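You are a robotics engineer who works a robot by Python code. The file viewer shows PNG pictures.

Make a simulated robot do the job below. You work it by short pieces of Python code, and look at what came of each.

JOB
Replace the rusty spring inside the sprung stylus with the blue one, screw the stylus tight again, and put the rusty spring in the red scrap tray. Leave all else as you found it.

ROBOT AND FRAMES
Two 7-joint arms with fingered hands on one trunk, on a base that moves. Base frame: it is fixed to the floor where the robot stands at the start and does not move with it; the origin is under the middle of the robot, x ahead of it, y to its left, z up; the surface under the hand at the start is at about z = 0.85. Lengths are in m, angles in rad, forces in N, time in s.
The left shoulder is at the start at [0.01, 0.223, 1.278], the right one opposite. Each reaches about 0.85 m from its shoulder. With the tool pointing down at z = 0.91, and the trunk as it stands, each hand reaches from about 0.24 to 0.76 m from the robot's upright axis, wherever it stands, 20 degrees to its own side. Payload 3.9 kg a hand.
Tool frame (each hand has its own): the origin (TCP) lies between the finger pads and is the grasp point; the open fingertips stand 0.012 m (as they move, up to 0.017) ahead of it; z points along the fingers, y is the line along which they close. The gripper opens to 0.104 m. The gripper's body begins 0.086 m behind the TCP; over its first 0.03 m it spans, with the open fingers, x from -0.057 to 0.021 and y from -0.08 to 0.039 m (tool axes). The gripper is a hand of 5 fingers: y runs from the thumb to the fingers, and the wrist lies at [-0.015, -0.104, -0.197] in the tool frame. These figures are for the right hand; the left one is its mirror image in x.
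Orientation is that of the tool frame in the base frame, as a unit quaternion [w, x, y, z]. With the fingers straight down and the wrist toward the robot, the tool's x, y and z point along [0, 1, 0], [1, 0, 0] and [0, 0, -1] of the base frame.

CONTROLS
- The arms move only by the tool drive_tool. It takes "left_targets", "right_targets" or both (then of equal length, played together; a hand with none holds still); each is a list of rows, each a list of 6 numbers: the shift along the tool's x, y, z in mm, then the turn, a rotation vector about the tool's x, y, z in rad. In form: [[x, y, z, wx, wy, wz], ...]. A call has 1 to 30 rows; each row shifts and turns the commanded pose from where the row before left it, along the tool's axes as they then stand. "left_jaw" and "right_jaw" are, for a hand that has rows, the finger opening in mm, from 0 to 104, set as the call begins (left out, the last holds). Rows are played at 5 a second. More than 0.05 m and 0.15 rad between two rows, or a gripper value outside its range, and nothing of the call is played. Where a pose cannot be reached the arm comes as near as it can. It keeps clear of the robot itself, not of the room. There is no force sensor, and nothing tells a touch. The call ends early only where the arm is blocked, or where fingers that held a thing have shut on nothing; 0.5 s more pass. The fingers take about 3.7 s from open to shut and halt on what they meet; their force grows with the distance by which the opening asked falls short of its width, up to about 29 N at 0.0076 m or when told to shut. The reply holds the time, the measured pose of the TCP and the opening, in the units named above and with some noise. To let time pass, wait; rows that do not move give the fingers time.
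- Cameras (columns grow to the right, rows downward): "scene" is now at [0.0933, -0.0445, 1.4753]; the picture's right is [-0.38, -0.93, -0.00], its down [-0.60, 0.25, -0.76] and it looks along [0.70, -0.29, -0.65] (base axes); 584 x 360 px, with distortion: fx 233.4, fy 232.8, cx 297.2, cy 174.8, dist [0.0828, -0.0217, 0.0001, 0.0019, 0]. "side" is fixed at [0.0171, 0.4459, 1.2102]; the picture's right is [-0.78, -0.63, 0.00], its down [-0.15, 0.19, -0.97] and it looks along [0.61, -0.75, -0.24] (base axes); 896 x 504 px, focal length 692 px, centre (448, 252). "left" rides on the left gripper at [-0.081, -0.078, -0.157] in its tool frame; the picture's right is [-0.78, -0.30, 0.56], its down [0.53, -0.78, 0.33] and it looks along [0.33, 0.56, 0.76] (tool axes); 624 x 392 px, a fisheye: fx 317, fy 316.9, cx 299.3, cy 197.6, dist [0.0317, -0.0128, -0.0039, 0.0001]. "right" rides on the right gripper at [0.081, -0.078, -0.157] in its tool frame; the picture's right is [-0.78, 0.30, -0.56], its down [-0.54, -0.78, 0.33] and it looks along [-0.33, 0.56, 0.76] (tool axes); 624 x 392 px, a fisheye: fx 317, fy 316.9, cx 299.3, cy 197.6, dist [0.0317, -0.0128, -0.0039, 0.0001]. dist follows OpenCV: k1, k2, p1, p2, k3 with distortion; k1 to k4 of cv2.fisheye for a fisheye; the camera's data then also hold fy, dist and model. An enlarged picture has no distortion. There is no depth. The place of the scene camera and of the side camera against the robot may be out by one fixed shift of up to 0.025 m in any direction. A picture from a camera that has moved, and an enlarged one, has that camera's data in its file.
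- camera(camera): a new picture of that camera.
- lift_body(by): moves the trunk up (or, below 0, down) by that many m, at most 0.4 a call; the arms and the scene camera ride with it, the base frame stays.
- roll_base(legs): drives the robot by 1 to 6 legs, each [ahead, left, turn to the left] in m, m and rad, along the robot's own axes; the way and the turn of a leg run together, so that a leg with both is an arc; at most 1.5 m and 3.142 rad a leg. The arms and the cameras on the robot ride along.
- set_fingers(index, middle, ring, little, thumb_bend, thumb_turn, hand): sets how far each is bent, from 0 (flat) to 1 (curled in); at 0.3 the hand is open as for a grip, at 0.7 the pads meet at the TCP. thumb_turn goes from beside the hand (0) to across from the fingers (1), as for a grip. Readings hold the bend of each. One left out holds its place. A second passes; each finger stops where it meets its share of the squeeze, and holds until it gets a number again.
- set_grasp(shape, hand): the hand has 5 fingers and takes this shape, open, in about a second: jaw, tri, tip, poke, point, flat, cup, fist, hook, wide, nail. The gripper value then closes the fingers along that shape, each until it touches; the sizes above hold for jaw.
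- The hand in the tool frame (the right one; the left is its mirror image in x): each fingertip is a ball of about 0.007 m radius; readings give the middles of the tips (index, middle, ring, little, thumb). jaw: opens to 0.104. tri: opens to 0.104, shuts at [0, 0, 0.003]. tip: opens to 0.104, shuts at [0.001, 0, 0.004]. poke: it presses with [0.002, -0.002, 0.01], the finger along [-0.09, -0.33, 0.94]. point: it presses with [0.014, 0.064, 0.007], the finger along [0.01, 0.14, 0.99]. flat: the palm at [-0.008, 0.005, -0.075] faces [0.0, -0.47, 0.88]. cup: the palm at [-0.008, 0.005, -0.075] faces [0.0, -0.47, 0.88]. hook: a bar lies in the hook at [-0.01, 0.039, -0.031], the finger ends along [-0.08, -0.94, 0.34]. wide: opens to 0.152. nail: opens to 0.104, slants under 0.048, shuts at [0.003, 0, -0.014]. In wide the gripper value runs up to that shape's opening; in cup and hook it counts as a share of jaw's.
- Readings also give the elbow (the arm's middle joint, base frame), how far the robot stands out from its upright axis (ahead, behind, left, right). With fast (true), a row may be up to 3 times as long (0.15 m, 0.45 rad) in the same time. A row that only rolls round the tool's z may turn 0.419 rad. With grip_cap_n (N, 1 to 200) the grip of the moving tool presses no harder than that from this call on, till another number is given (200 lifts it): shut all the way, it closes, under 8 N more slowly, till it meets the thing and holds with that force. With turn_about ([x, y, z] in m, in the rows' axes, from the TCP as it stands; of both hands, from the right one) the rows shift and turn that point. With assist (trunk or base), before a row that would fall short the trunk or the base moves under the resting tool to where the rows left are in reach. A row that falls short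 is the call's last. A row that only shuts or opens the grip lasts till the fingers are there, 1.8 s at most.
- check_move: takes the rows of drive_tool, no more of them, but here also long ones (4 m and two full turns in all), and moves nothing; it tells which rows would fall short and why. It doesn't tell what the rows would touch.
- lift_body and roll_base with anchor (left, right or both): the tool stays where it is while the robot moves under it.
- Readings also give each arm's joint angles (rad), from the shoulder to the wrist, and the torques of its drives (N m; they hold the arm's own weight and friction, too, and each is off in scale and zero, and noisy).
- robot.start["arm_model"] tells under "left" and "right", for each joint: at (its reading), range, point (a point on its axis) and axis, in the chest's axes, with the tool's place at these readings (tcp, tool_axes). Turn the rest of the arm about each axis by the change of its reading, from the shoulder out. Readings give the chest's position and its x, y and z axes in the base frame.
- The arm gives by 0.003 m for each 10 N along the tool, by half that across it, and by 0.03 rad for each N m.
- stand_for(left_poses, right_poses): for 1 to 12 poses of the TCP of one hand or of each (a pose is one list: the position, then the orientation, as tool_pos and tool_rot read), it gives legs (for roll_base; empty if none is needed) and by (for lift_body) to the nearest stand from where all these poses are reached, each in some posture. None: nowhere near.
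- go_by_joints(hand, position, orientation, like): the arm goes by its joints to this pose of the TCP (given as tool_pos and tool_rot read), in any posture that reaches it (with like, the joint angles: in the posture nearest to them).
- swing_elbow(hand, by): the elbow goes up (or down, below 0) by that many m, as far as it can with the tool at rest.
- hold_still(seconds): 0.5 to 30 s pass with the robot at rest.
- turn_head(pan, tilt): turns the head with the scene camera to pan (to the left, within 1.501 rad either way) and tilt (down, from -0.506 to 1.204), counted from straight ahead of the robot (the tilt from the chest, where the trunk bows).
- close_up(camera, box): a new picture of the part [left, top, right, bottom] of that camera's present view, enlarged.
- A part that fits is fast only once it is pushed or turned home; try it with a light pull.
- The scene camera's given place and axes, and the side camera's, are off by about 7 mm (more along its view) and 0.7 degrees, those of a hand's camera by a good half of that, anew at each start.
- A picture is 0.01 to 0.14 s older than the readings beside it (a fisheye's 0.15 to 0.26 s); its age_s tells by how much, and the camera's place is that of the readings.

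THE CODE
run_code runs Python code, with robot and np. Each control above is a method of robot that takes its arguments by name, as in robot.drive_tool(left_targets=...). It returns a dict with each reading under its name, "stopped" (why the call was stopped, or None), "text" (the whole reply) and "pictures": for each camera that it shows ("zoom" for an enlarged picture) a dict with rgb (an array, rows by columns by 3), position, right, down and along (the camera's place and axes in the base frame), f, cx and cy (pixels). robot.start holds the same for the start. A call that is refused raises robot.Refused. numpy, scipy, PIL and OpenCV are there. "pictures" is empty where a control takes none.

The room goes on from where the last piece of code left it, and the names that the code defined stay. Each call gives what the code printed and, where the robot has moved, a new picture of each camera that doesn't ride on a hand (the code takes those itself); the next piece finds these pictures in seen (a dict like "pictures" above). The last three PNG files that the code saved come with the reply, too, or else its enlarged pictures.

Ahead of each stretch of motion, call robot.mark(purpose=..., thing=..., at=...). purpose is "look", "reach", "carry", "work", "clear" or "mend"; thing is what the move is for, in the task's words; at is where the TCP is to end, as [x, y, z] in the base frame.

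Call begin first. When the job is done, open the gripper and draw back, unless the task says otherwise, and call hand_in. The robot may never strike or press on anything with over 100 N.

Request:
begin()

```text
The code runs in /workdir/runs/start0.
clock: 0.0
left_tool_pos: [0.5522, -0.0104, 1.0846]
left_tool_rot: [-0.001, 0.707, 0.707, 0.0]
left_width: 0.1034
left_shape: jaw
left_bend: [0.3, 0.3, 0.3, 0.3, 0.3, 0.97]
left_fingertips: [[-0.0057, 0.0582, 0.0037], [0.0115, 0.0593, 0.0037], [0.028, 0.0599, 0.0001], [0.0428, 0.0566, -0.0188], [0.0003, -0.0596, 0.0018]]
left_joint angles: [1.333, 0.215, -1.229, 1.506, 0.712, -1.58, 1.131]
left_joint torques: [14.69, -0.93, 6.41, 1.78, -0.75, 0.55, 0.14]
left_elbow: [0.3294, 0.271, 1.2091]
right_tool_pos: [0.3729, -0.4774, 1.1161]
right_tool_rot: [-0.001, 0.707, 0.707, 0.0]
right_width: 0.1037
right_shape: jaw
right_bend: [0.3, 0.3, 0.3, 0.3, 0.3, 0.97]
right_fingertips: [[0.0059, 0.0582, 0.003], [-0.0108, 0.0586, 0.0034], [-0.0278, 0.0592, -0.0001], [-0.0423, 0.0573, -0.0186], [-0.0003, -0.0583, 0.0019]]
right_joint angles: [0.234, 0.866, 0.541, 2.007, 0.986, -1.84, 0.019]
right_joint torques: [9.77, 17.12, 4.93, 0.83, -0.1, 0.94, 0.1]
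right_elbow: [0.0739, -0.4792, 1.0807]
trunk travel left (down, up): [-0.391, 0.0]
robot x, y, heading: [0.0005, 0.0022, 0.004]
stands out: [0.628, 0.3, 0.343, 0.557]
chest position: [-0.0277, -0.0014, 1.2768]
chest axes: [[1.0, 0.0, -0.0013], [0.0, 1.0, 0.0019], [0.0013, -0.0019, 1.0]]
head pan, tilt: [-0.389, 0.71]
at 0 s; pictures: scene, side
```

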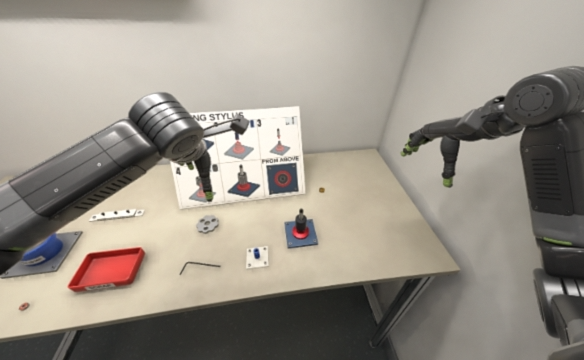

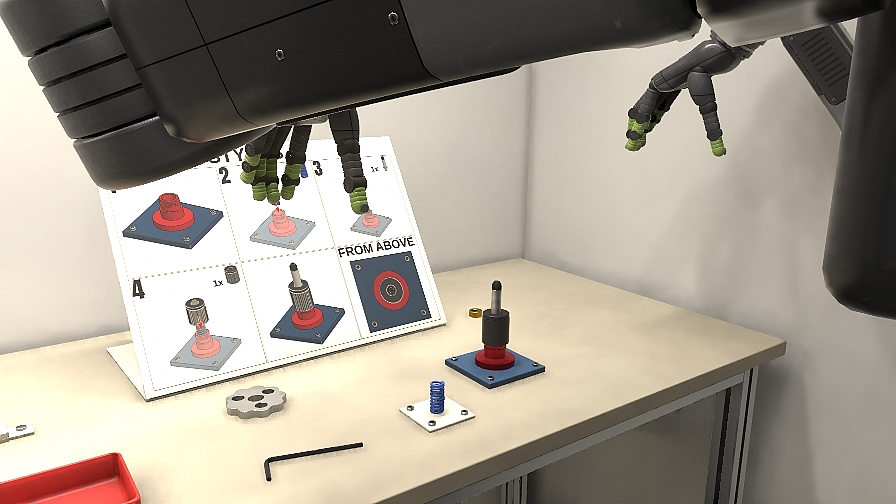

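```python
from PIL import Image
import cv2
def save(p,name,scale=1):
    im=Image.fromarray(p['rgb'])
    if scale!=1: im=im.resize((int(im.width*scale),int(im.height*scale)),Image.LANCZOS)
    im.save(name)
print(robot.start.keys())
for k,p in robot.start['pictures'].items():
    print(k,{a:b for a,b in p.items() if a!='rgb'})
print(robot.start['arm_model'])
r=robot.close_up(camera='side',box=[95,130,455,410]); save(r['pictures']['zoom'],'a.png'); print(r['text'])
r=robot.close_up(camera='side',box=[385,265,565,440]); save(r['pictures']['zoom'],'b.png'); print({a:b for a,b in r['pictures']['zoom'].items() if a!='rgb'})
r=robot.close_up(camera='scene',box=[160,95,320,215]); save(r['pictures']['zoom'],'c.png')
```

```text
dict_keys(['stopped', 'text', 'clock', 'left_tool_pos', 'left_tool_rot', 'left_width', 'left_shape', 'left_bend', 'left_fingertips', 'left_joint angles', 'left_joint torques', 'left_elbow', 'right_tool_pos', 'right_tool_rot', 'right_width', 'right_shape', 'right_bend', 'right_fingertips', 'right_joint angles', 'right_joint torques', 'right_elbow', 'trunk travel left (down, up)', 'robot x, y, heading', 'stands out', 'chest position', 'chest axes', 'head pan, tilt', 'pictures', 'arm_model'])
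scene {'position': array([ 0.0933, -0.0445,  1.4753]), 'right': array([-0.38  , -0.925 , -0.0013]), 'down': array([-0.6044,  0.2494, -0.7567]), 'along': array([ 0.7002, -0.2868, -0.6538]), 'f': 233.4, 'cx': 297.2, 'cy': 174.8, 'fy': 232.8, 'dist': array([ 0.0828, -0.0217,  0.0001,  0.0019,  0.    ]), 'model': 'radial', 'age_s': 0.025}
right {'position': array([ 0.2971, -0.3965,  1.2734]), 'right': array([ 0.298 , -0.7767,  0.5549]), 'down': array([-0.7772, -0.535 , -0.3314]), 'along': array([ 0.5543, -0.3326, -0.763 ]), 'f': 317.0, 'cx': 299.3, 'cy': 197.6, 'fy': 316.9, 'dist': array([ 0.0317, -0.0128, -0.0039,  0.0001]), 'model': 'fisheye', 'age_s': 0.172}
left {'position': array([ 0.4742, -0.0924,  1.2402]), 'right': array([-0.2964, -0.7762, -0.5564]), 'down': array([-0.7773,  0.5345, -0.3316]), 'along': array([ 0.5548,  0.3343, -0.7619]), 'f': 317.0, 'cx': 299.3, 'cy': 197.6, 'fy': 316.9, 'dist': array([ 0.0317, -0.0128, -0.0039,  0.0001]), 'model': 'fisheye', 'age_s': 0.224}
side {'position': array([0.0171, 0.4459, 1.2102]), 'right': array([-0.7752, -0.6317,  0.    ]), 'down': array([-0.1536,  0.1885, -0.97  ]), 'along': array([ 0.6128, -0.7519, -0.2431]), 'f': 692.4, 'cx': 448.0, 'cy': 252.0, 'age_s': 0.018}
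{'left': {'at': [1.33378, 0.21415, -1.22801, 1.5057, 0.7114, -1.57987, 1.13062], 'range': [[-1.15192, 2.96706], [-0.40143, 2.56563], [-2.56563, 2.56563], [0.03491, 2.51327], [-2.86234, 2.86234], [-2.00713, 2.00713], [-3.00197, 3.00197]], 'point': [[0.0384, 0.156, 0.0003], [0.0384, 0.2255, 0.0002], [0.1318, 0.2464, -0.0223], [0.3551, 0.2766, -0.0691], [0.4061, 0.1945, -0.0482], [0.4748, 0.0086, 0.0065], [0.508, 0.0085, -0.0373]], 'axis': [[0.0, -1.0, 0.0019], [0.2336, 0.0019, 0.9723], [-0.9501, -0.2121, 0.2286], [-0.1505, -0.3302, -0.9318], [-0.3343, 0.9041, -0.2663], [-0.7215, -0.4273, -0.5449], [-0.6034, 0.0018, 0.7975]], 'slides': [False, False, False, False, False, False, False], 'tcp': [0.5796, -0.0068, -0.1905], 'tool_axes': [[0.0, 1.0, -0.0023], [1.0, 0.0, 0.002], [0.002, -0.0023, -1.0]]}, 'right': {'at': [0.23353, 0.86603, 0.54105, 2.00783, 0.98681, -1.83958, 0.02007], 'range': [[-1.15192, 2.96706], [-0.40143, 2.56563], [-2.56563, 2.56563], [0.03491, 2.51327], [-2.86234, 2.86234], [-2.00713, 2.00713], [-3.00197, 3.00197]], 'point': [[0.0384, -0.1511, 0.0009], [0.0384, -0.2206, 0.0011], [0.0532, -0.2956, -0.0607], [0.1026, -0.4772, -0.1932], [0.1706, -0.4917, -0.123], [0.2957, -0.4873, 0.0401], [0.3289, -0.4874, -0.0038]], 'axis': [[0.0, -1.0, 0.0019], [-0.9725, -0.0004, -0.2327], [0.1507, -0.763, -0.6286], [-0.6528, -0.5543, 0.5163], [0.6088, 0.0216, 0.793], [0.0162, -0.9998, 0.0149], [0.603, -0.0021, -0.7977]], 'slides': [False, False, False, False, False, False, False], 'tcp': [0.4005, -0.4728, -0.157], 'tool_axes': [[-0.0002, 1.0, -0.0028], [1.0, 0.0002, 0.0015], [0.0015, -0.0028, -1.0]]}}
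1.80 times; it has an f, cx and cy of its own
{'position': array([0.0171, 0.4459, 1.2102]), 'right': array([-0.7752, -0.6317,  0.    ]), 'down': array([-0.1536,  0.1885, -0.97  ]), 'along': array([ 0.6128, -0.7519, -0.2431]), 'f': 1994.0, 'cx': 370.2, 'cy': -37.4, 'age_s': 0.018}
at 0 s; pictures: a.png, b.png, c.png
```

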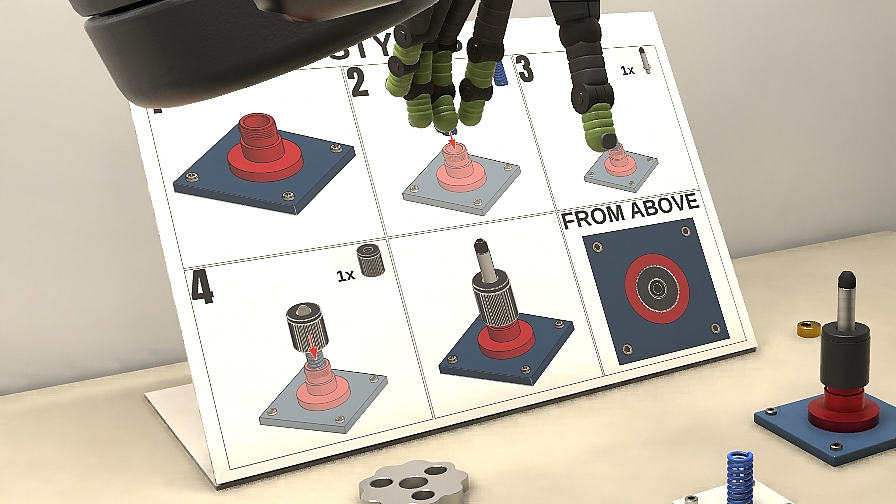

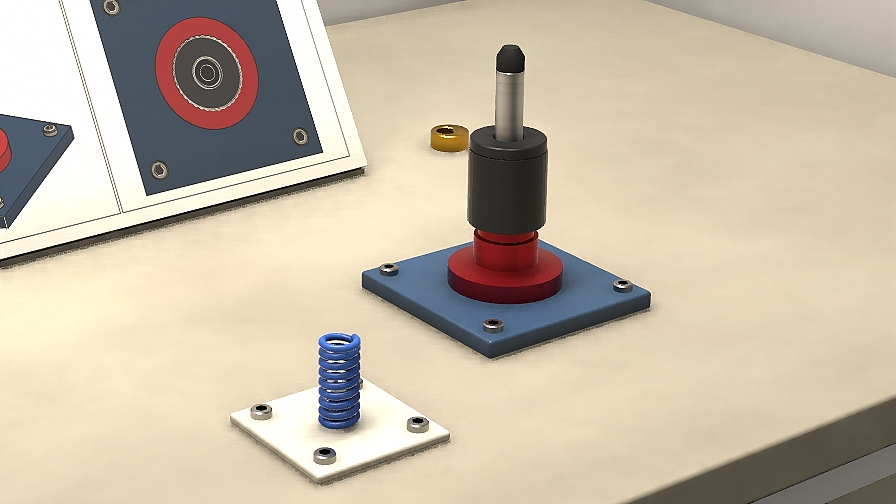

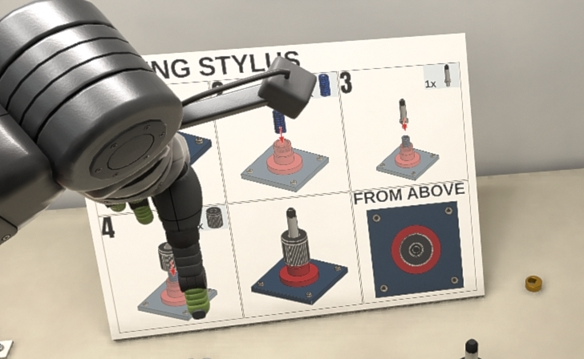

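```python
r=robot.close_up(camera='scene',box=[225,108,295,165]); save(r['pictures']['zoom'],'a.png',2)
r=robot.close_up(camera='side',box=[120,255,270,385]); save(r['pictures']['zoom'],'b.png',1.3)
r=robot.close_up(camera='side',box=[240,145,410,255]); save(r['pictures']['zoom'],'c.png',1.3)
```

```text
at 0 s; pictures: a.png, b.png, c.png
```

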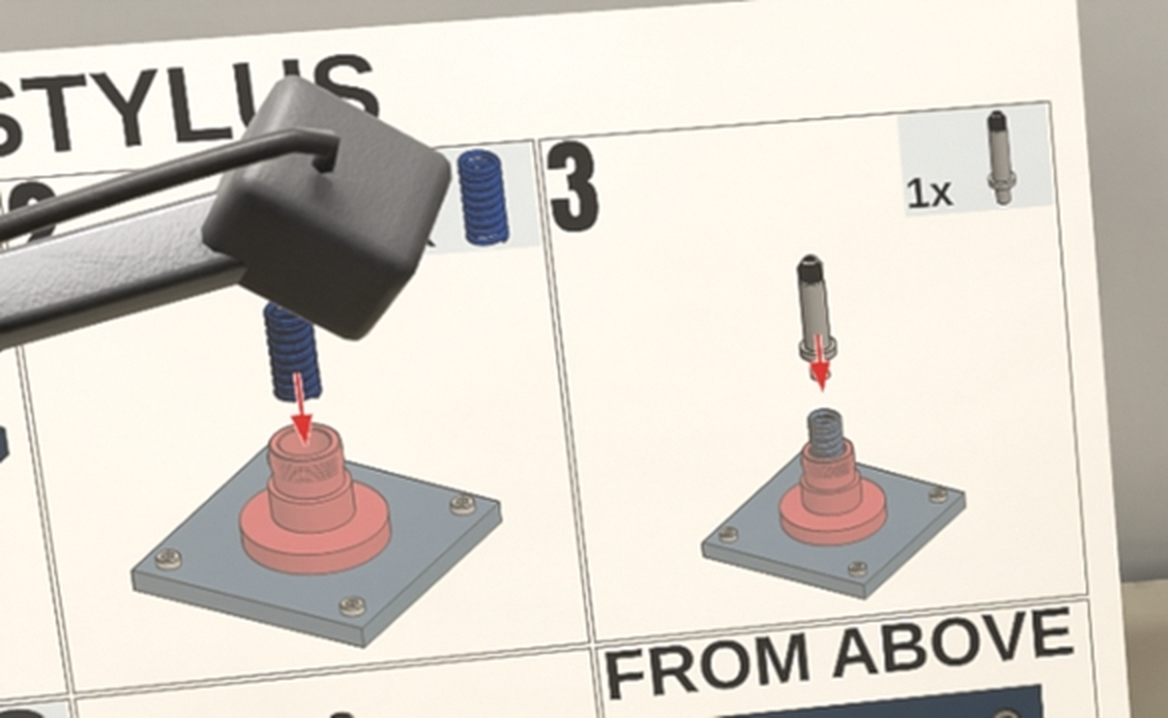

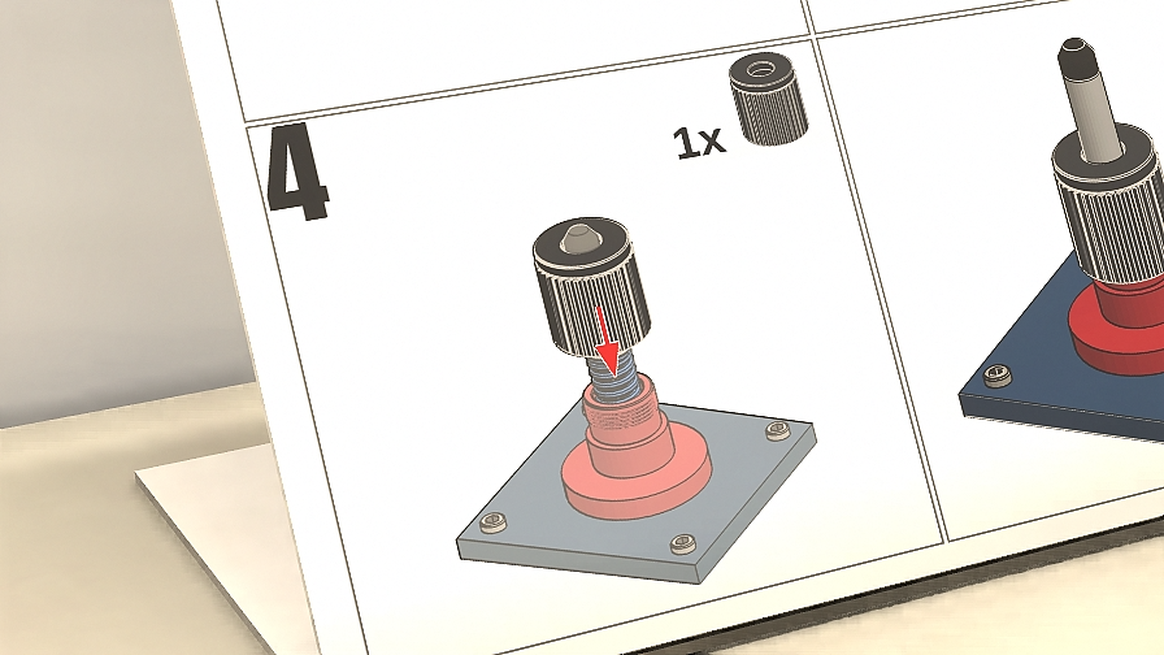

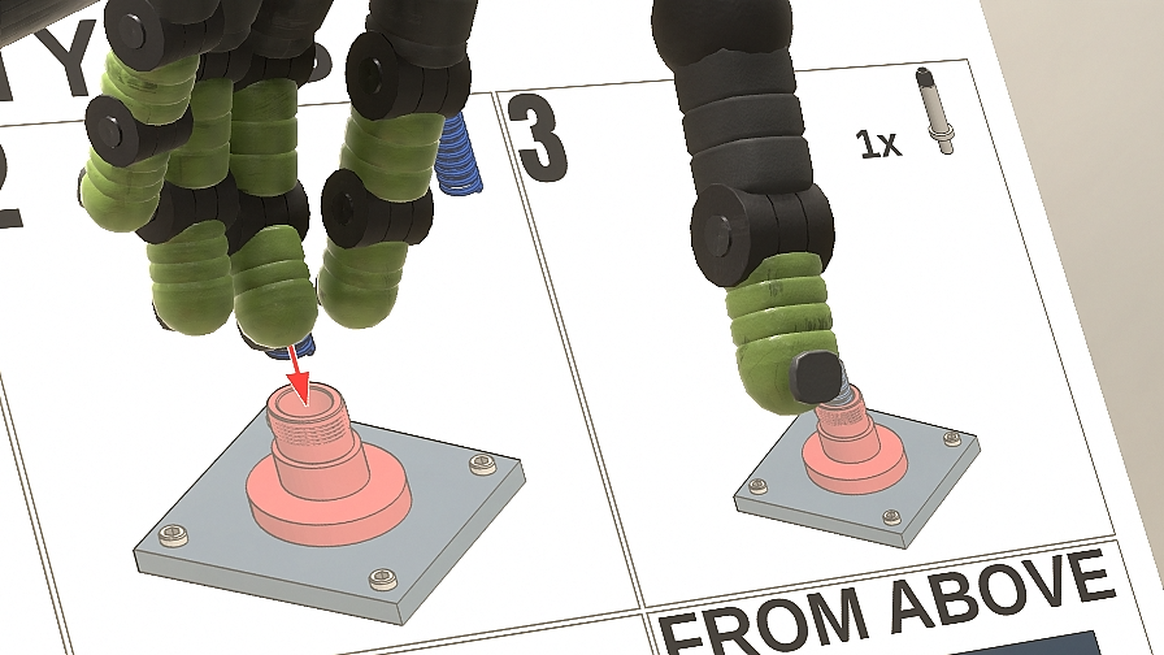

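```python
r=robot.camera(camera='left'); save(r['pictures']['left'],'a.png',2); L0=r['pictures']['left']
r=robot.camera(camera='right'); save(r['pictures']['right'],'b.png',2); R0=r['pictures']['right']
r=robot.camera(camera='scene'); save(r['pictures']['scene'],'c.png',2); S0=r['pictures']['scene']
```

```text
at 0 s; pictures: a.png, b.png, c.png
```

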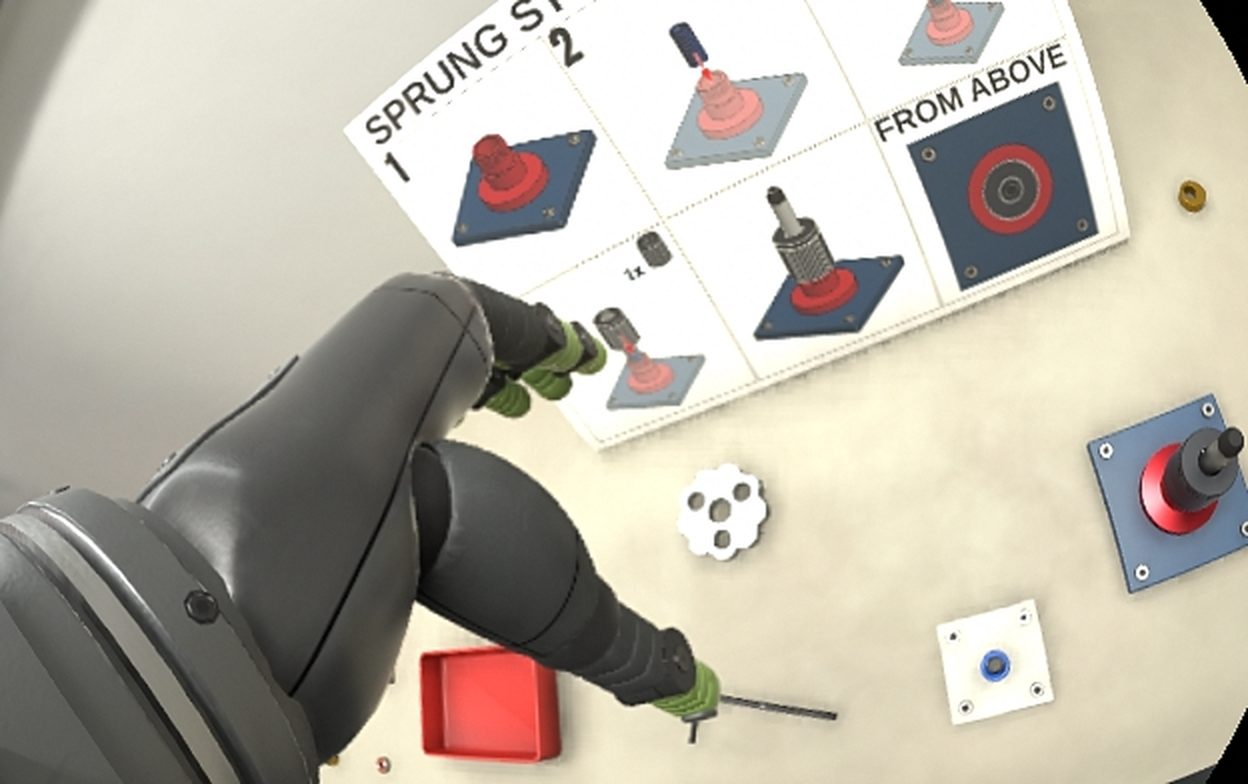

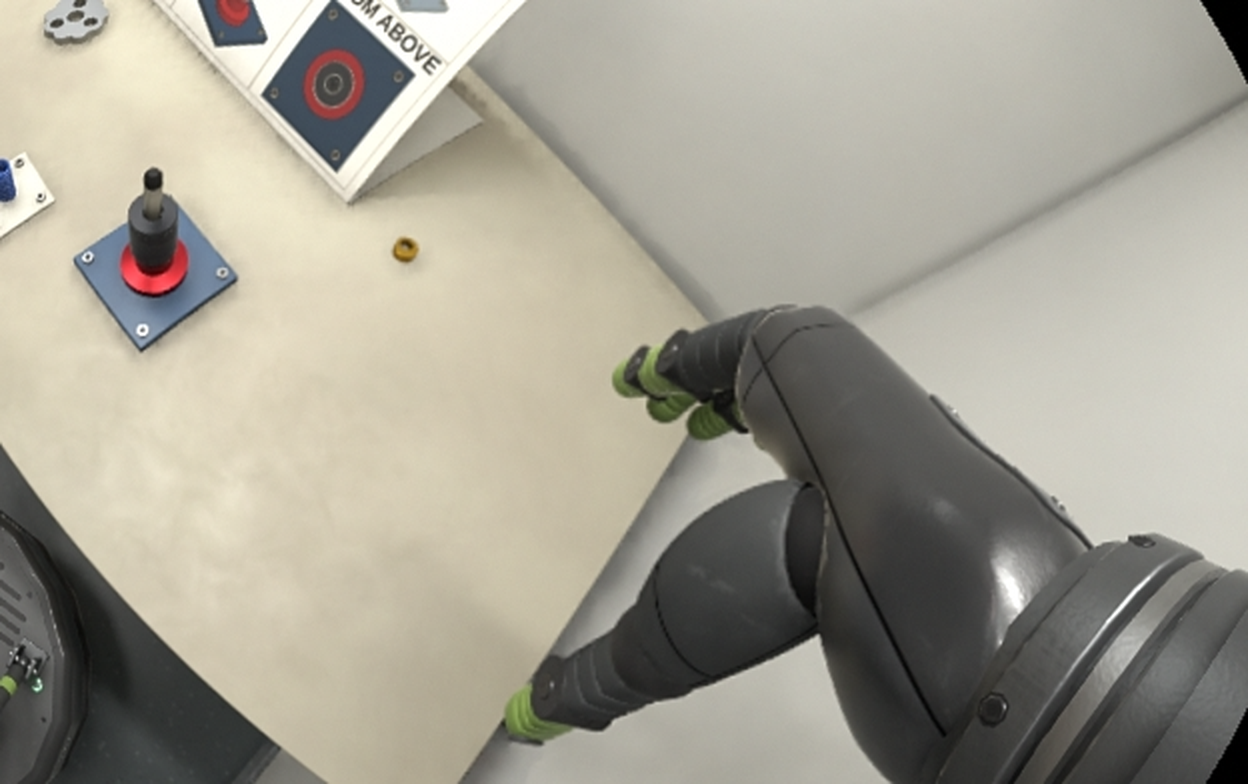

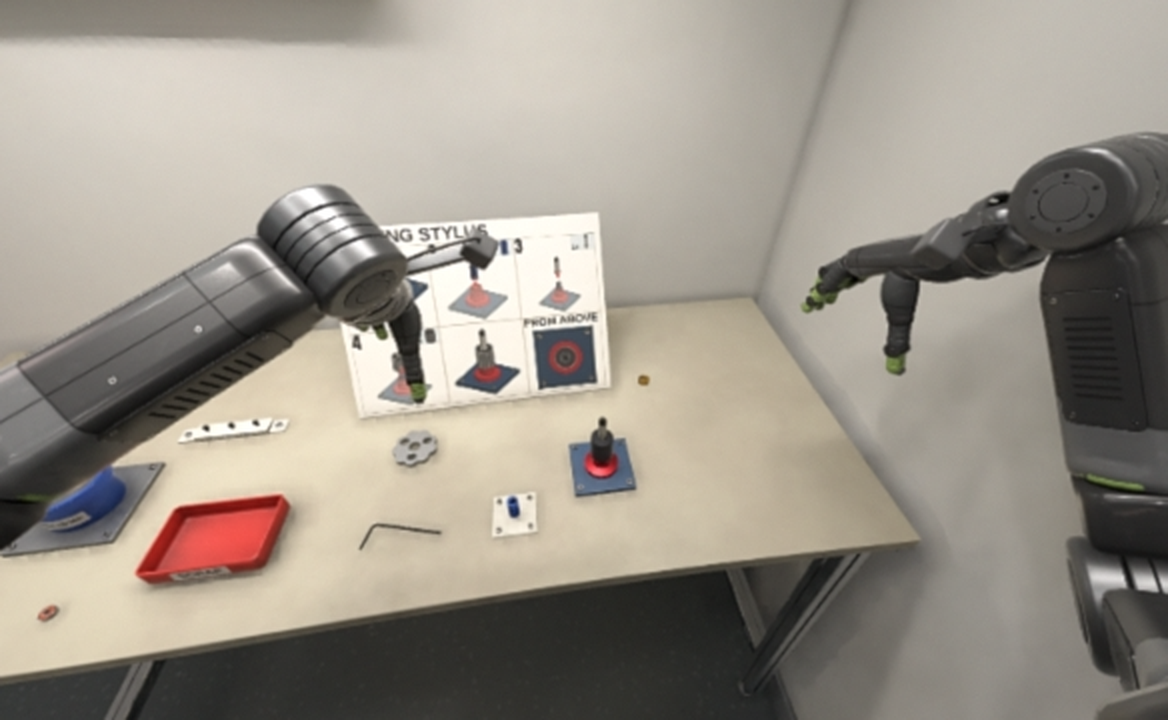

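```python
Z={}
def zoom(cam,box,name=None,scale=1,key=None):
    r=robot.close_up(camera=cam,box=[int(v) for v in box]); p=r['pictures']['zoom']
    if name: save(p,name,scale)
    if key: Z[key]=p
    print(key,r['text'],p['rgb'].shape,{a:b for a,b in p.items() if a!='rgb'})
    return p
zoom('left',[455,180,623,375],'a.png',2,'L1')
zoom('right',[0,65,150,185],'b.png',2,'R1')
zoom('scene',[235,195,335,275],'c.png',2,'S1')
```

```text
L1 0.88 times; it has an f, cx and cy of its own (624, 624, 3) {'position': array([ 0.4742, -0.0924,  1.2402]), 'right': array([-0.2964, -0.7762, -0.5564]), 'down': array([-0.7773,  0.5345, -0.3316]), 'along': array([ 0.5548,  0.3343, -0.7619]), 'f': 279.8, 'cx': 23.8, 'cy': 23.8, 'age_s': 0.224}
R1 2.02 times; it has an f, cx and cy of its own (624, 624, 3) {'position': array([ 0.2971, -0.3965,  1.2734]), 'right': array([ 0.298 , -0.7767,  0.5549]), 'down': array([-0.7772, -0.535 , -0.3314]), 'along': array([ 0.5543, -0.3326, -0.763 ]), 'f': 640.4, 'cx': 947.7, 'cy': 535.6, 'age_s': 0.172}
S1 4.56 times; it has an f, cx and cy of its own (359, 584, 3) {'position': array([ 0.0933, -0.0445,  1.4753]), 'right': array([-0.38  , -0.925 , -0.0013]), 'down': array([-0.6044,  0.2494, -0.7567]), 'along': array([ 0.7002, -0.2868, -0.6538]), 'f': 1063.2, 'cx': 347.0, 'cy': -92.0, 'age_s': 0.025}
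at 0 s; pictures: a.png, b.png, c.png
```

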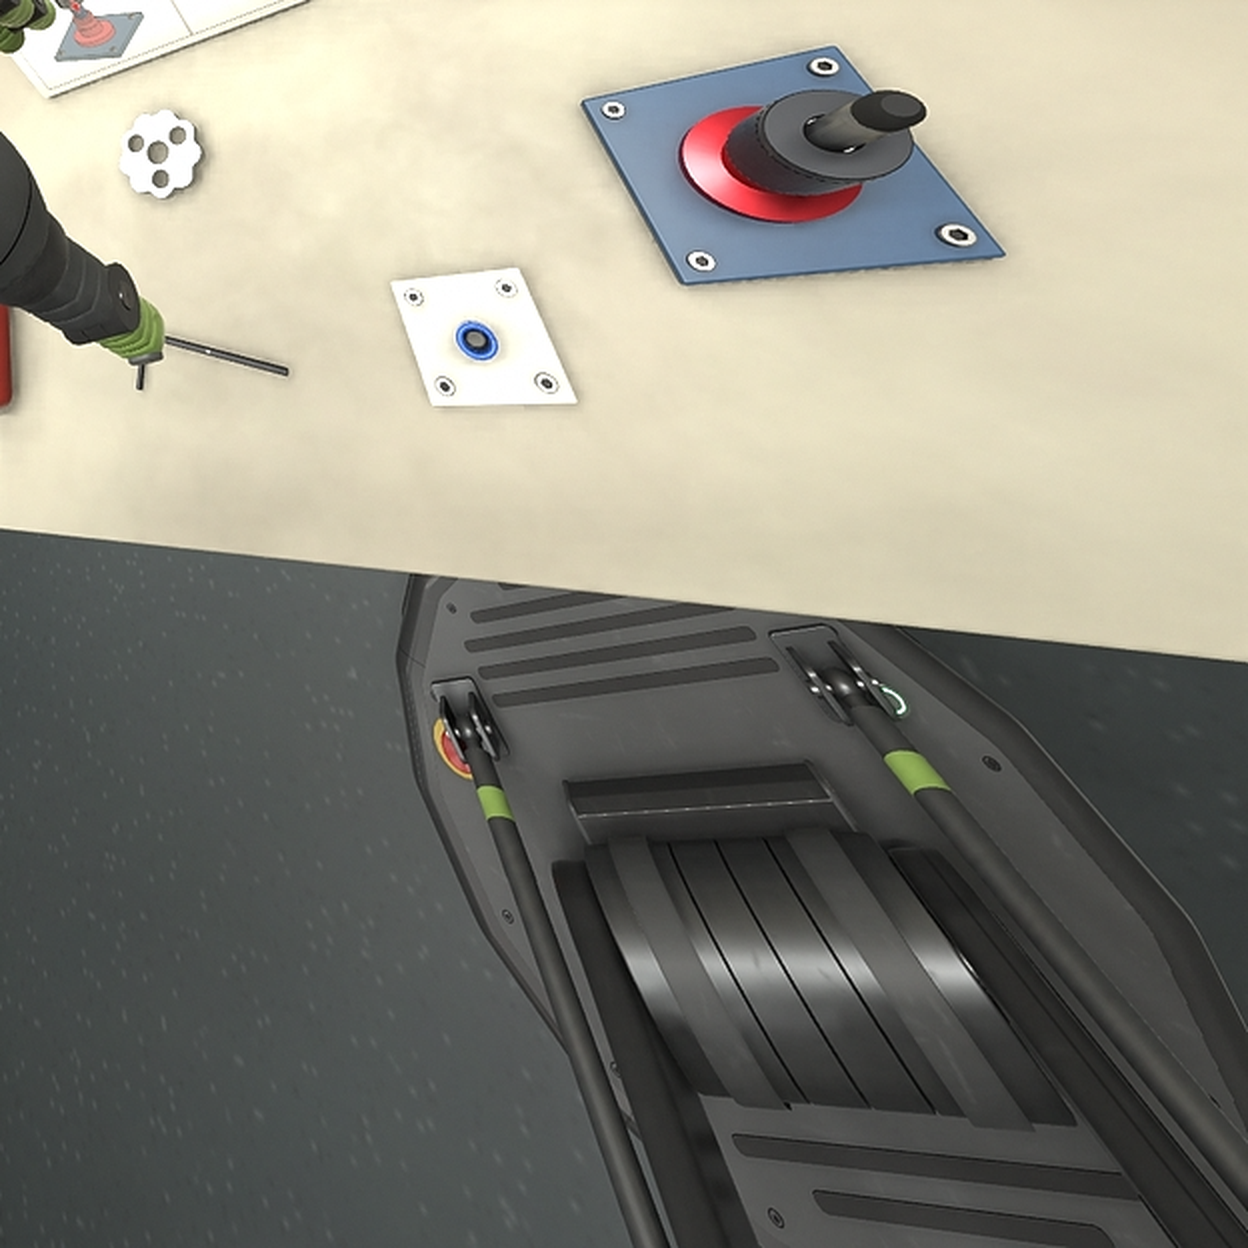

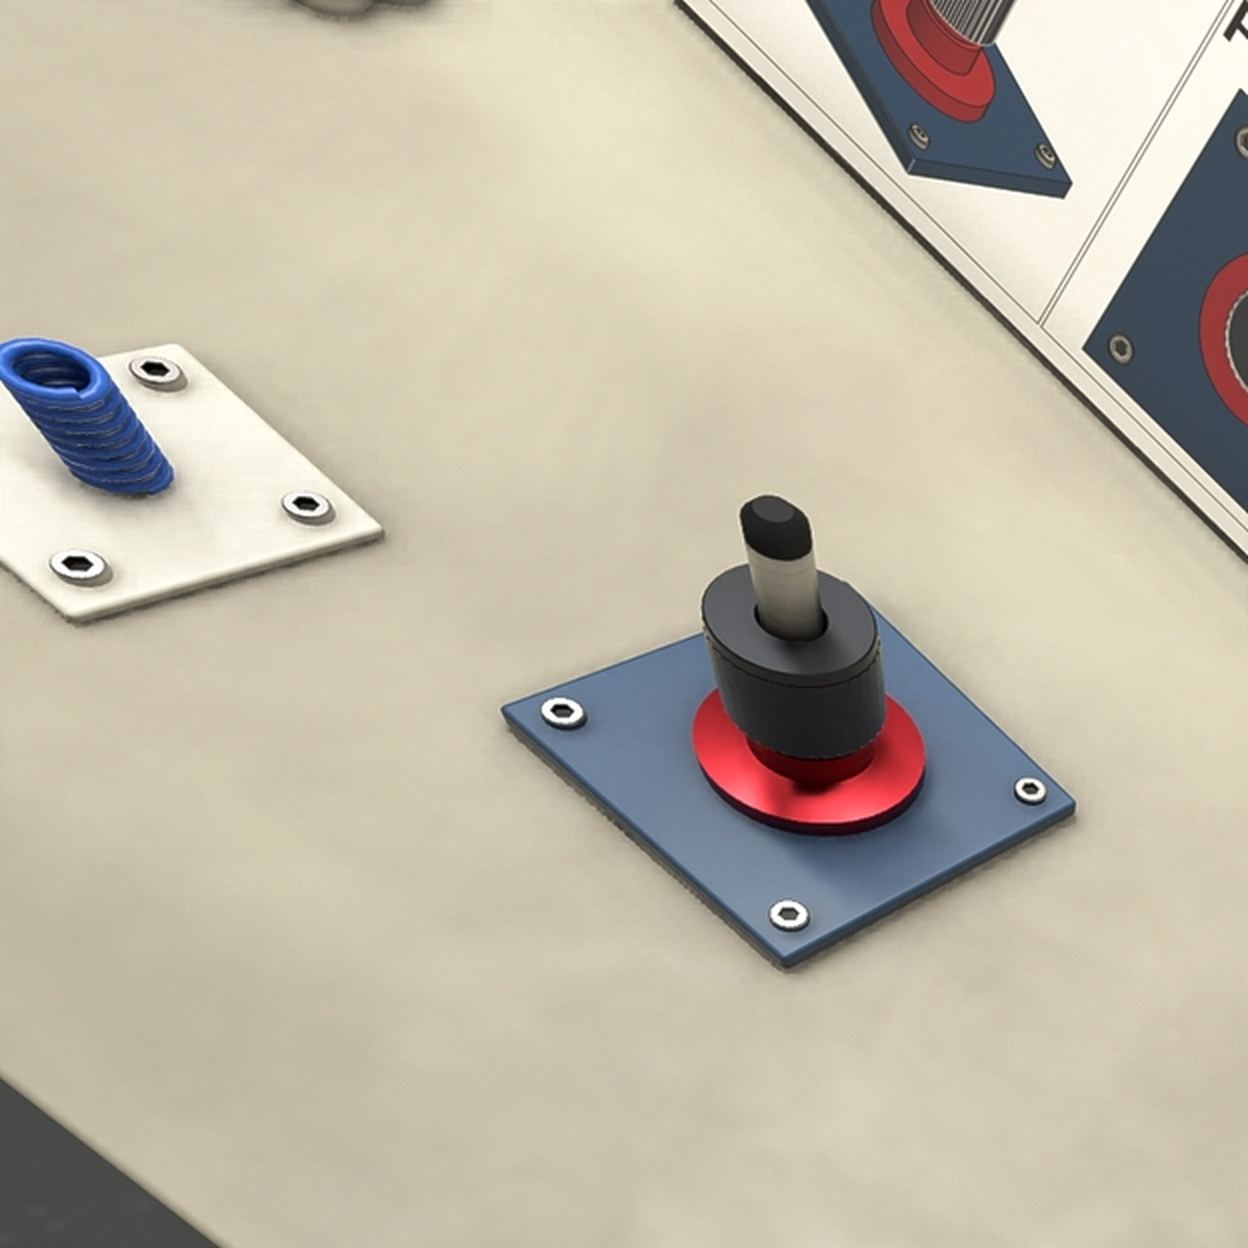

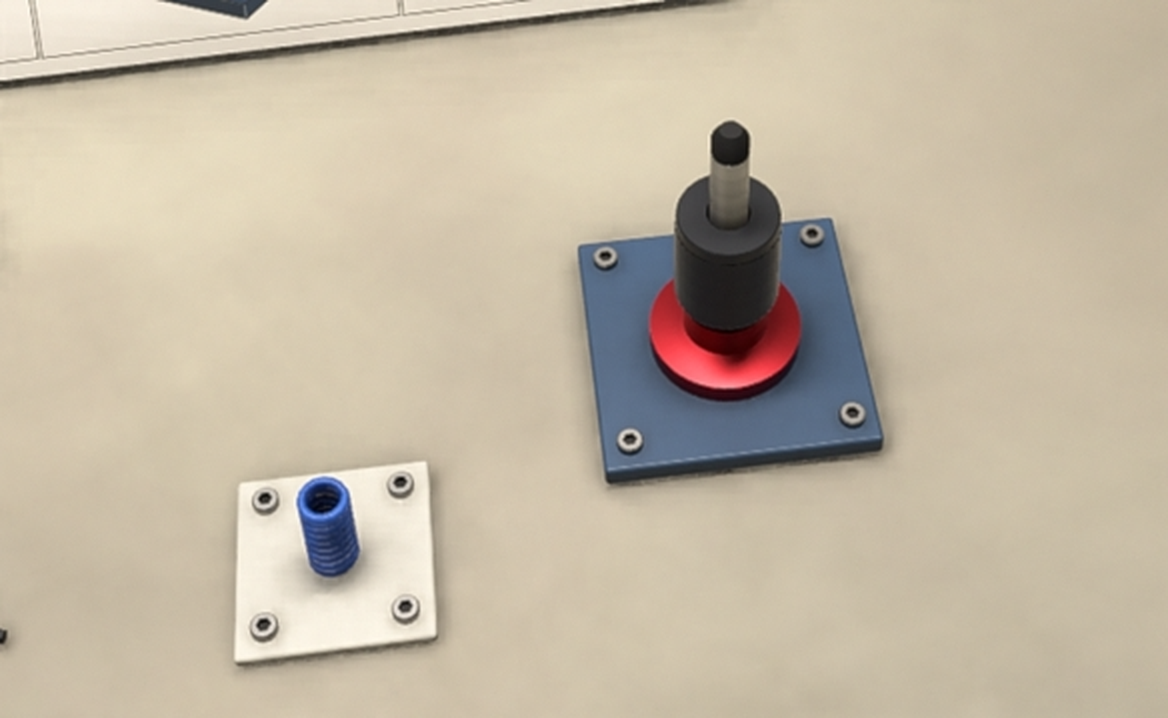

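```python
from scipy.spatial.transform import Rotation as Rot
from scipy.optimize import least_squares
zoom('side',[385,265,565,440],None,1,'D1')
obs={'S1':{'B1':(629,439),'B2':(852,412),'B3':(811,233),'B4':(605,256),'W1':(263,625),'W2':(405,607),'W3':(400,483),'W4':(264,499),'T':(730,130),'SP':(323,497)},
'L1':{'B4':(613,109),'B3':(824,66),'B2':(957,235),'B1':(702,261),'W4':(413,297),'W3':(506,288),'W2':(547,383),'W1':(445,386),'T':(903,106),'SP':(477,340)},
'R1':{'B1':(562,711),'B2':(789,913),'B3':(1030,789),'W2':(77,565),'W3':(306,504),'W4':(155,369),'T':(773,510),'SP':(52,367)},
'D1':{'B4':(388.5,267),'B1':(493,323),'B2':(623,283.5),'W4':(261,408.5),'W1':(324.5,452.5),'W2':(418,421.5),'T':(510.5,47),'SP':(339.5,339)}}
sc={'S1':2,'L1':2,'R1':2,'D1':1}
def camR(p):
    R=np.array([p['right'],p['down'],p['along']]).T
    u,s,vt=np.linalg.svd(R); return u@vt
def proj(p,X,d=np.zeros(6)):
    R=Rot.from_rotvec(d[3:]).as_matrix()@camR(p); c=p['position']+d[:3]
    q=(np.asarray(X)-c)@R
    return np.stack([p['f']*q[...,0]/q[...,2]+p['cx'],p['f']*q[...,1]/q[...,2]+p['cy']],-1)
names=['B1','B2','B3','B4','W1','W2','W3','W4','T','SP']; cams=list(obs)
def res(x):
    P=x[:30].reshape(-1,3); D=x[30:].reshape(-1,6); out=[]
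    for i,c in enumerate(cams):
        for n,uv in obs[c].items():
            out+=list((proj(Z[c],P[names.index(n)],D[i])-np.array(uv)/sc[c])/(0.4 if n not in('T','SP') else 1.0))
        s=1 if c in('S1','D1') else 0.55
        out+=list(D[i][:3]/(0.005*s))+list(D[i][3:]/(0.007*s))
    out+=list((P[1:4,2]-P[0,2])/0.0001)+list((P[5:8,2]-P[4,2])/0.0001)
    return np.array(out)
x0=np.r_[np.tile([0.5,-0.2,0.86],10),np.zeros(24)]
s=least_squares(res,x0,x_scale=0.01)
P=dict(zip(names,s.x[:30].reshape(-1,3))); DD=dict(zip(cams,s.x[30:].reshape(-1,6)))
np.set_printoptions(precision=4,suppress=True,linewidth=160)
for n in names: print(n,P[n])
print(DD,s.cost)
print(np.mean([P[n] for n in names[:4]],0),np.mean([P[n] for n in names[4:8]],0))
print([np.linalg.norm(P[a]-P[b]) for a,b in [('B1','B2'),('B2','B3'),('B3','B4'),('B4','B1'),('W1','W2'),('W2','W3'),('W3','W4'),('W4','W1')]])
zoom('side',[440,275,555,390],'a.png',1.5,'D2')
zoom('side',[395,365,480,440],'b.png',1.5,'D3')
```

```text
D1 2.88 times; it has an f, cx and cy of its own (504, 896, 3) {'position': array([0.0171, 0.4459, 1.2102]), 'right': array([-0.7752, -0.6317,  0.    ]), 'down': array([-0.1536,  0.1885, -0.97  ]), 'along': array([ 0.6128, -0.7519, -0.2431]), 'f': 1994.0, 'cx': 370.2, 'cy': -37.4, 'age_s': 0.018}
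B1 [ 0.4541 -0.1823  0.8554]
B2 [ 0.4353 -0.2527  0.8554]
B3 [ 0.5058 -0.2716  0.8554]
B4 [ 0.5247 -0.2011  0.8554]
W1 [ 0.4402 -0.0582  0.8513]
W2 [ 0.429  -0.0992  0.8513]
W3 [ 0.4702 -0.1102  0.8513]
W4 [ 0.4813 -0.0691  0.8513]
T [ 0.4799 -0.227   0.9597]
SP [ 0.4555 -0.0845  0.8823]
{'S1': array([ 0.0023, -0.0065, -0.0171, -0.0013,  0.0102, -0.0101]), 'L1': array([ 0.0021,  0.0025,  0.0039,  0.0017, -0.0006, -0.002 ]), 'R1': array([-0.0011, -0.0006,  0.0044,  0.0038, -0.0033,  0.0023]), 'D1': array([-0.0055,  0.0001, -0.01  , -0.0063,  0.0056, -0.    ])} 21.037665364172664
[ 0.48   -0.2269  0.8554] [ 0.4551 -0.0842  0.8513]
[np.float64(0.07287276146220414), np.float64(0.07289307147726215), np.float64(0.07295790550987008), np.float64(0.0730581228731702), np.float64(0.04257219163525464), np.float64(0.04263394692653328), np.float64(0.04259089988258585), np.float64(0.04252988084965069)]
D2 4.38 times; it has an f, cx and cy of its own (504, 896, 3) {'position': array([0.0171, 0.4459, 1.2102]), 'right': array([-0.7752, -0.6317,  0.    ]), 'down': array([-0.1536,  0.1885, -0.97  ]), 'along': array([ 0.6128, -0.7519, -0.2431]), 'f': 3034.4, 'cx': 231.1, 'cy': -100.8, 'age_s': 0.018}
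D3 6.72 times; it has an f, cx and cy of its own (504, 896, 3) {'position': array([0.0171, 0.4459, 1.2102]), 'right': array([-0.7752, -0.6317,  0.    ]), 'down': array([-0.1536,  0.1885, -0.97  ]), 'along': array([ 0.6128, -0.7519, -0.2431]), 'f': 4652.7, 'cx': 518.6, 'cy': -759.4, 'age_s': 0.018}
at 0 s; pictures: a.png, b.png
```

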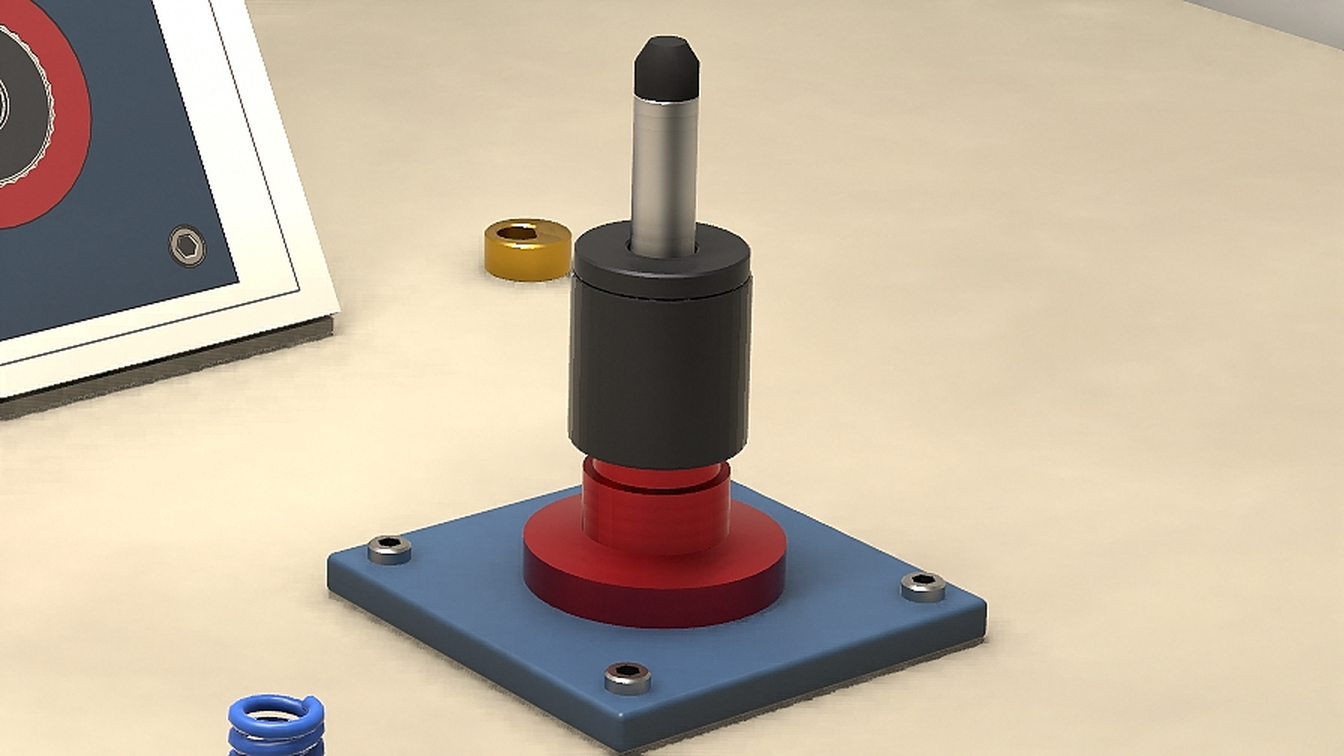

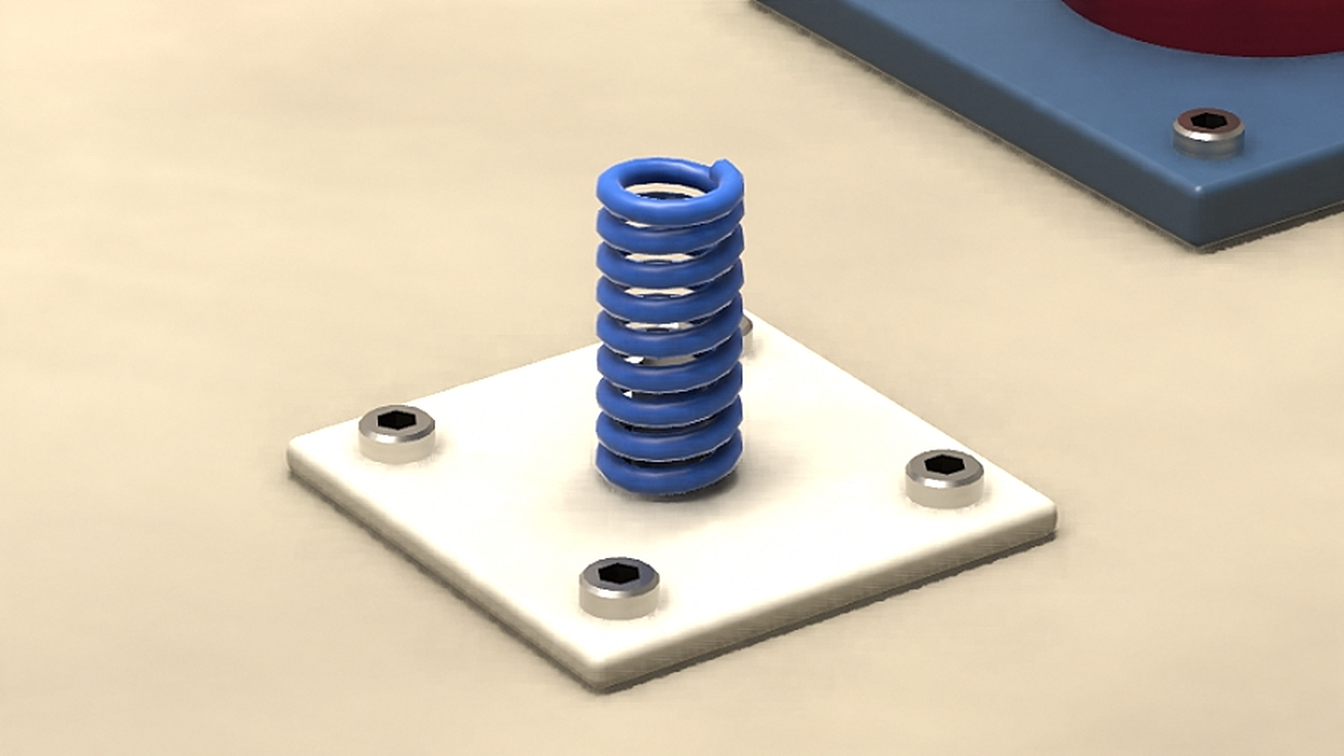

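```python
def ray(p,uv,d=np.zeros(6)):
    R=Rot.from_rotvec(d[3:]).as_matrix()@camR(p); c=p['position']+d[:3]
    v=R@np.array([(uv[0]-p['cx'])/p['f'],(uv[1]-p['cy'])/p['f'],1]); return c,v/np.linalg.norm(v)
def onz(p,uv,z,d=np.zeros(6)):
    c,v=ray(p,uv,d); return c+v*(z-c[2])/v[2]
def onaxis(p,uv,A,d=np.zeros(6)):
    # point in the vertical plane through A facing the camera: (lateral offset, z)
    c,v=ray(p,uv,d); n=np.r_[A[:2]-c[:2],0]; n/=np.linalg.norm(n)
    X=c+v*((np.r_[A[:2],0]-c)@n)/(v@n); l=np.array([n[1],-n[0],0])
    return np.array([(X-np.r_[A[:2],0])@l,X[2]])
A=np.mean([P[n] for n in names[:4]],0); Wc=np.mean([P[n] for n in names[4:8]],0)
dD=DD['D1']; dS=DD['S1']
for n,uv in dict(tip=(667,40),tipL=(635,62),tipR=(700,62),blackL=(634,94),blackR=(699,94),capTL=(574,248),capTR=(751,252),holeL=(626,247),holeR=(700,249),knL=(571,274),knR=(753,277),capBL=(568,436),capBR=(748,440),shL=(583,468),shR=(731,470),neckL=(593,465),neckR=(720,467),flTL=(523,538),flTR=(788,543),flBL=(524,578),flBR=(785,583)).items():
    print(n,onaxis(Z['D2'],np.array(uv)/1.5,A,dD))
for n,uv in dict(TL=(597,180),TR=(745,180),BL=(595,470),BR=(743,470)).items():
    print(n,onaxis(Z['D3'],np.array(uv)/1.5,Wc,dD))
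print('base corner',onz(Z['D2'],np.array((622,716))/1.5,0.8524,dD)); X=onz(Z['D2'],np.array((622,716))/1.5,0.8524,dD); print(onaxis(Z['D2'],np.array((622,753))/1.5,X,dD))
zoom('scene',[55,230,165,305],'a.png',2,'S2')
zoom('scene',[268,120,292,160],'b.png',2,'S3')
zoom('scene',[280,112,304,130],'c.png',2,'S4')
```

```text
tip [-0.0001  0.9601]
tipL [-0.006   0.9556]
tipR [0.0062 0.956 ]
blackL [-0.006   0.9494]
blackR [0.0062 0.9497]
capTL [-0.0166  0.9185]
capTR [0.0168 0.9189]
holeL [-0.0068  0.9191]
holeR [0.0072 0.9192]
knL [-0.0171  0.9133]
knR [0.0173 0.9139]
capBL [-0.017   0.8806]
capBR [0.0173 0.8811]
shL [-0.014   0.8742]
shR [0.0143 0.8748]
neckL [-0.0121  0.8748]
neckR [0.0122 0.8754]
flTL [-0.0252  0.8593]
flTR [0.0256 0.8603]
flBL [-0.0249  0.8511]
flBR [0.0253 0.8521]
TL [-0.0078  0.8822]
TR [0.008  0.8823]
BL [-0.008   0.8483]
BR [0.0081 0.8483]
base corner [ 0.4476 -0.1717  0.8524]
[0.0002 0.8452]
S2 4.90 times; it has an f, cx and cy of its own (359, 584, 3) {'position': array([ 0.0933, -0.0445,  1.4753]), 'right': array([-0.38  , -0.925 , -0.0013]), 'down': array([-0.6044,  0.2494, -0.7567]), 'along': array([ 0.7002, -0.2868, -0.6538]), 'f': 1144.7, 'cx': 1166.9, 'cy': -256.6, 'age_s': 0.025}
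S3 9.00 times; it has an f, cx and cy of its own (359, 584, 3) {'position': array([ 0.0933, -0.0445,  1.4753]), 'right': array([-0.38  , -0.925 , -0.0013]), 'down': array([-0.6044,  0.2494, -0.7567]), 'along': array([ 0.7002, -0.2868, -0.6538]), 'f': 2100.6, 'cx': 446.6, 'cy': 492.4, 'age_s': 0.025}
S4 15.97 times; it has an f, cx and cy of its own (359, 584, 3) {'position': array([ 0.0933, -0.0445,  1.4753]), 'right': array([-0.38  , -0.925 , -0.0013]), 'down': array([-0.6044,  0.2494, -0.7567]), 'along': array([ 0.7002, -0.2868, -0.6538]), 'f': 3728.5, 'cx': 375.3, 'cy': 1037.0, 'age_s': 0.025}
at 0 s; pictures: a.png, b.png, c.png
```

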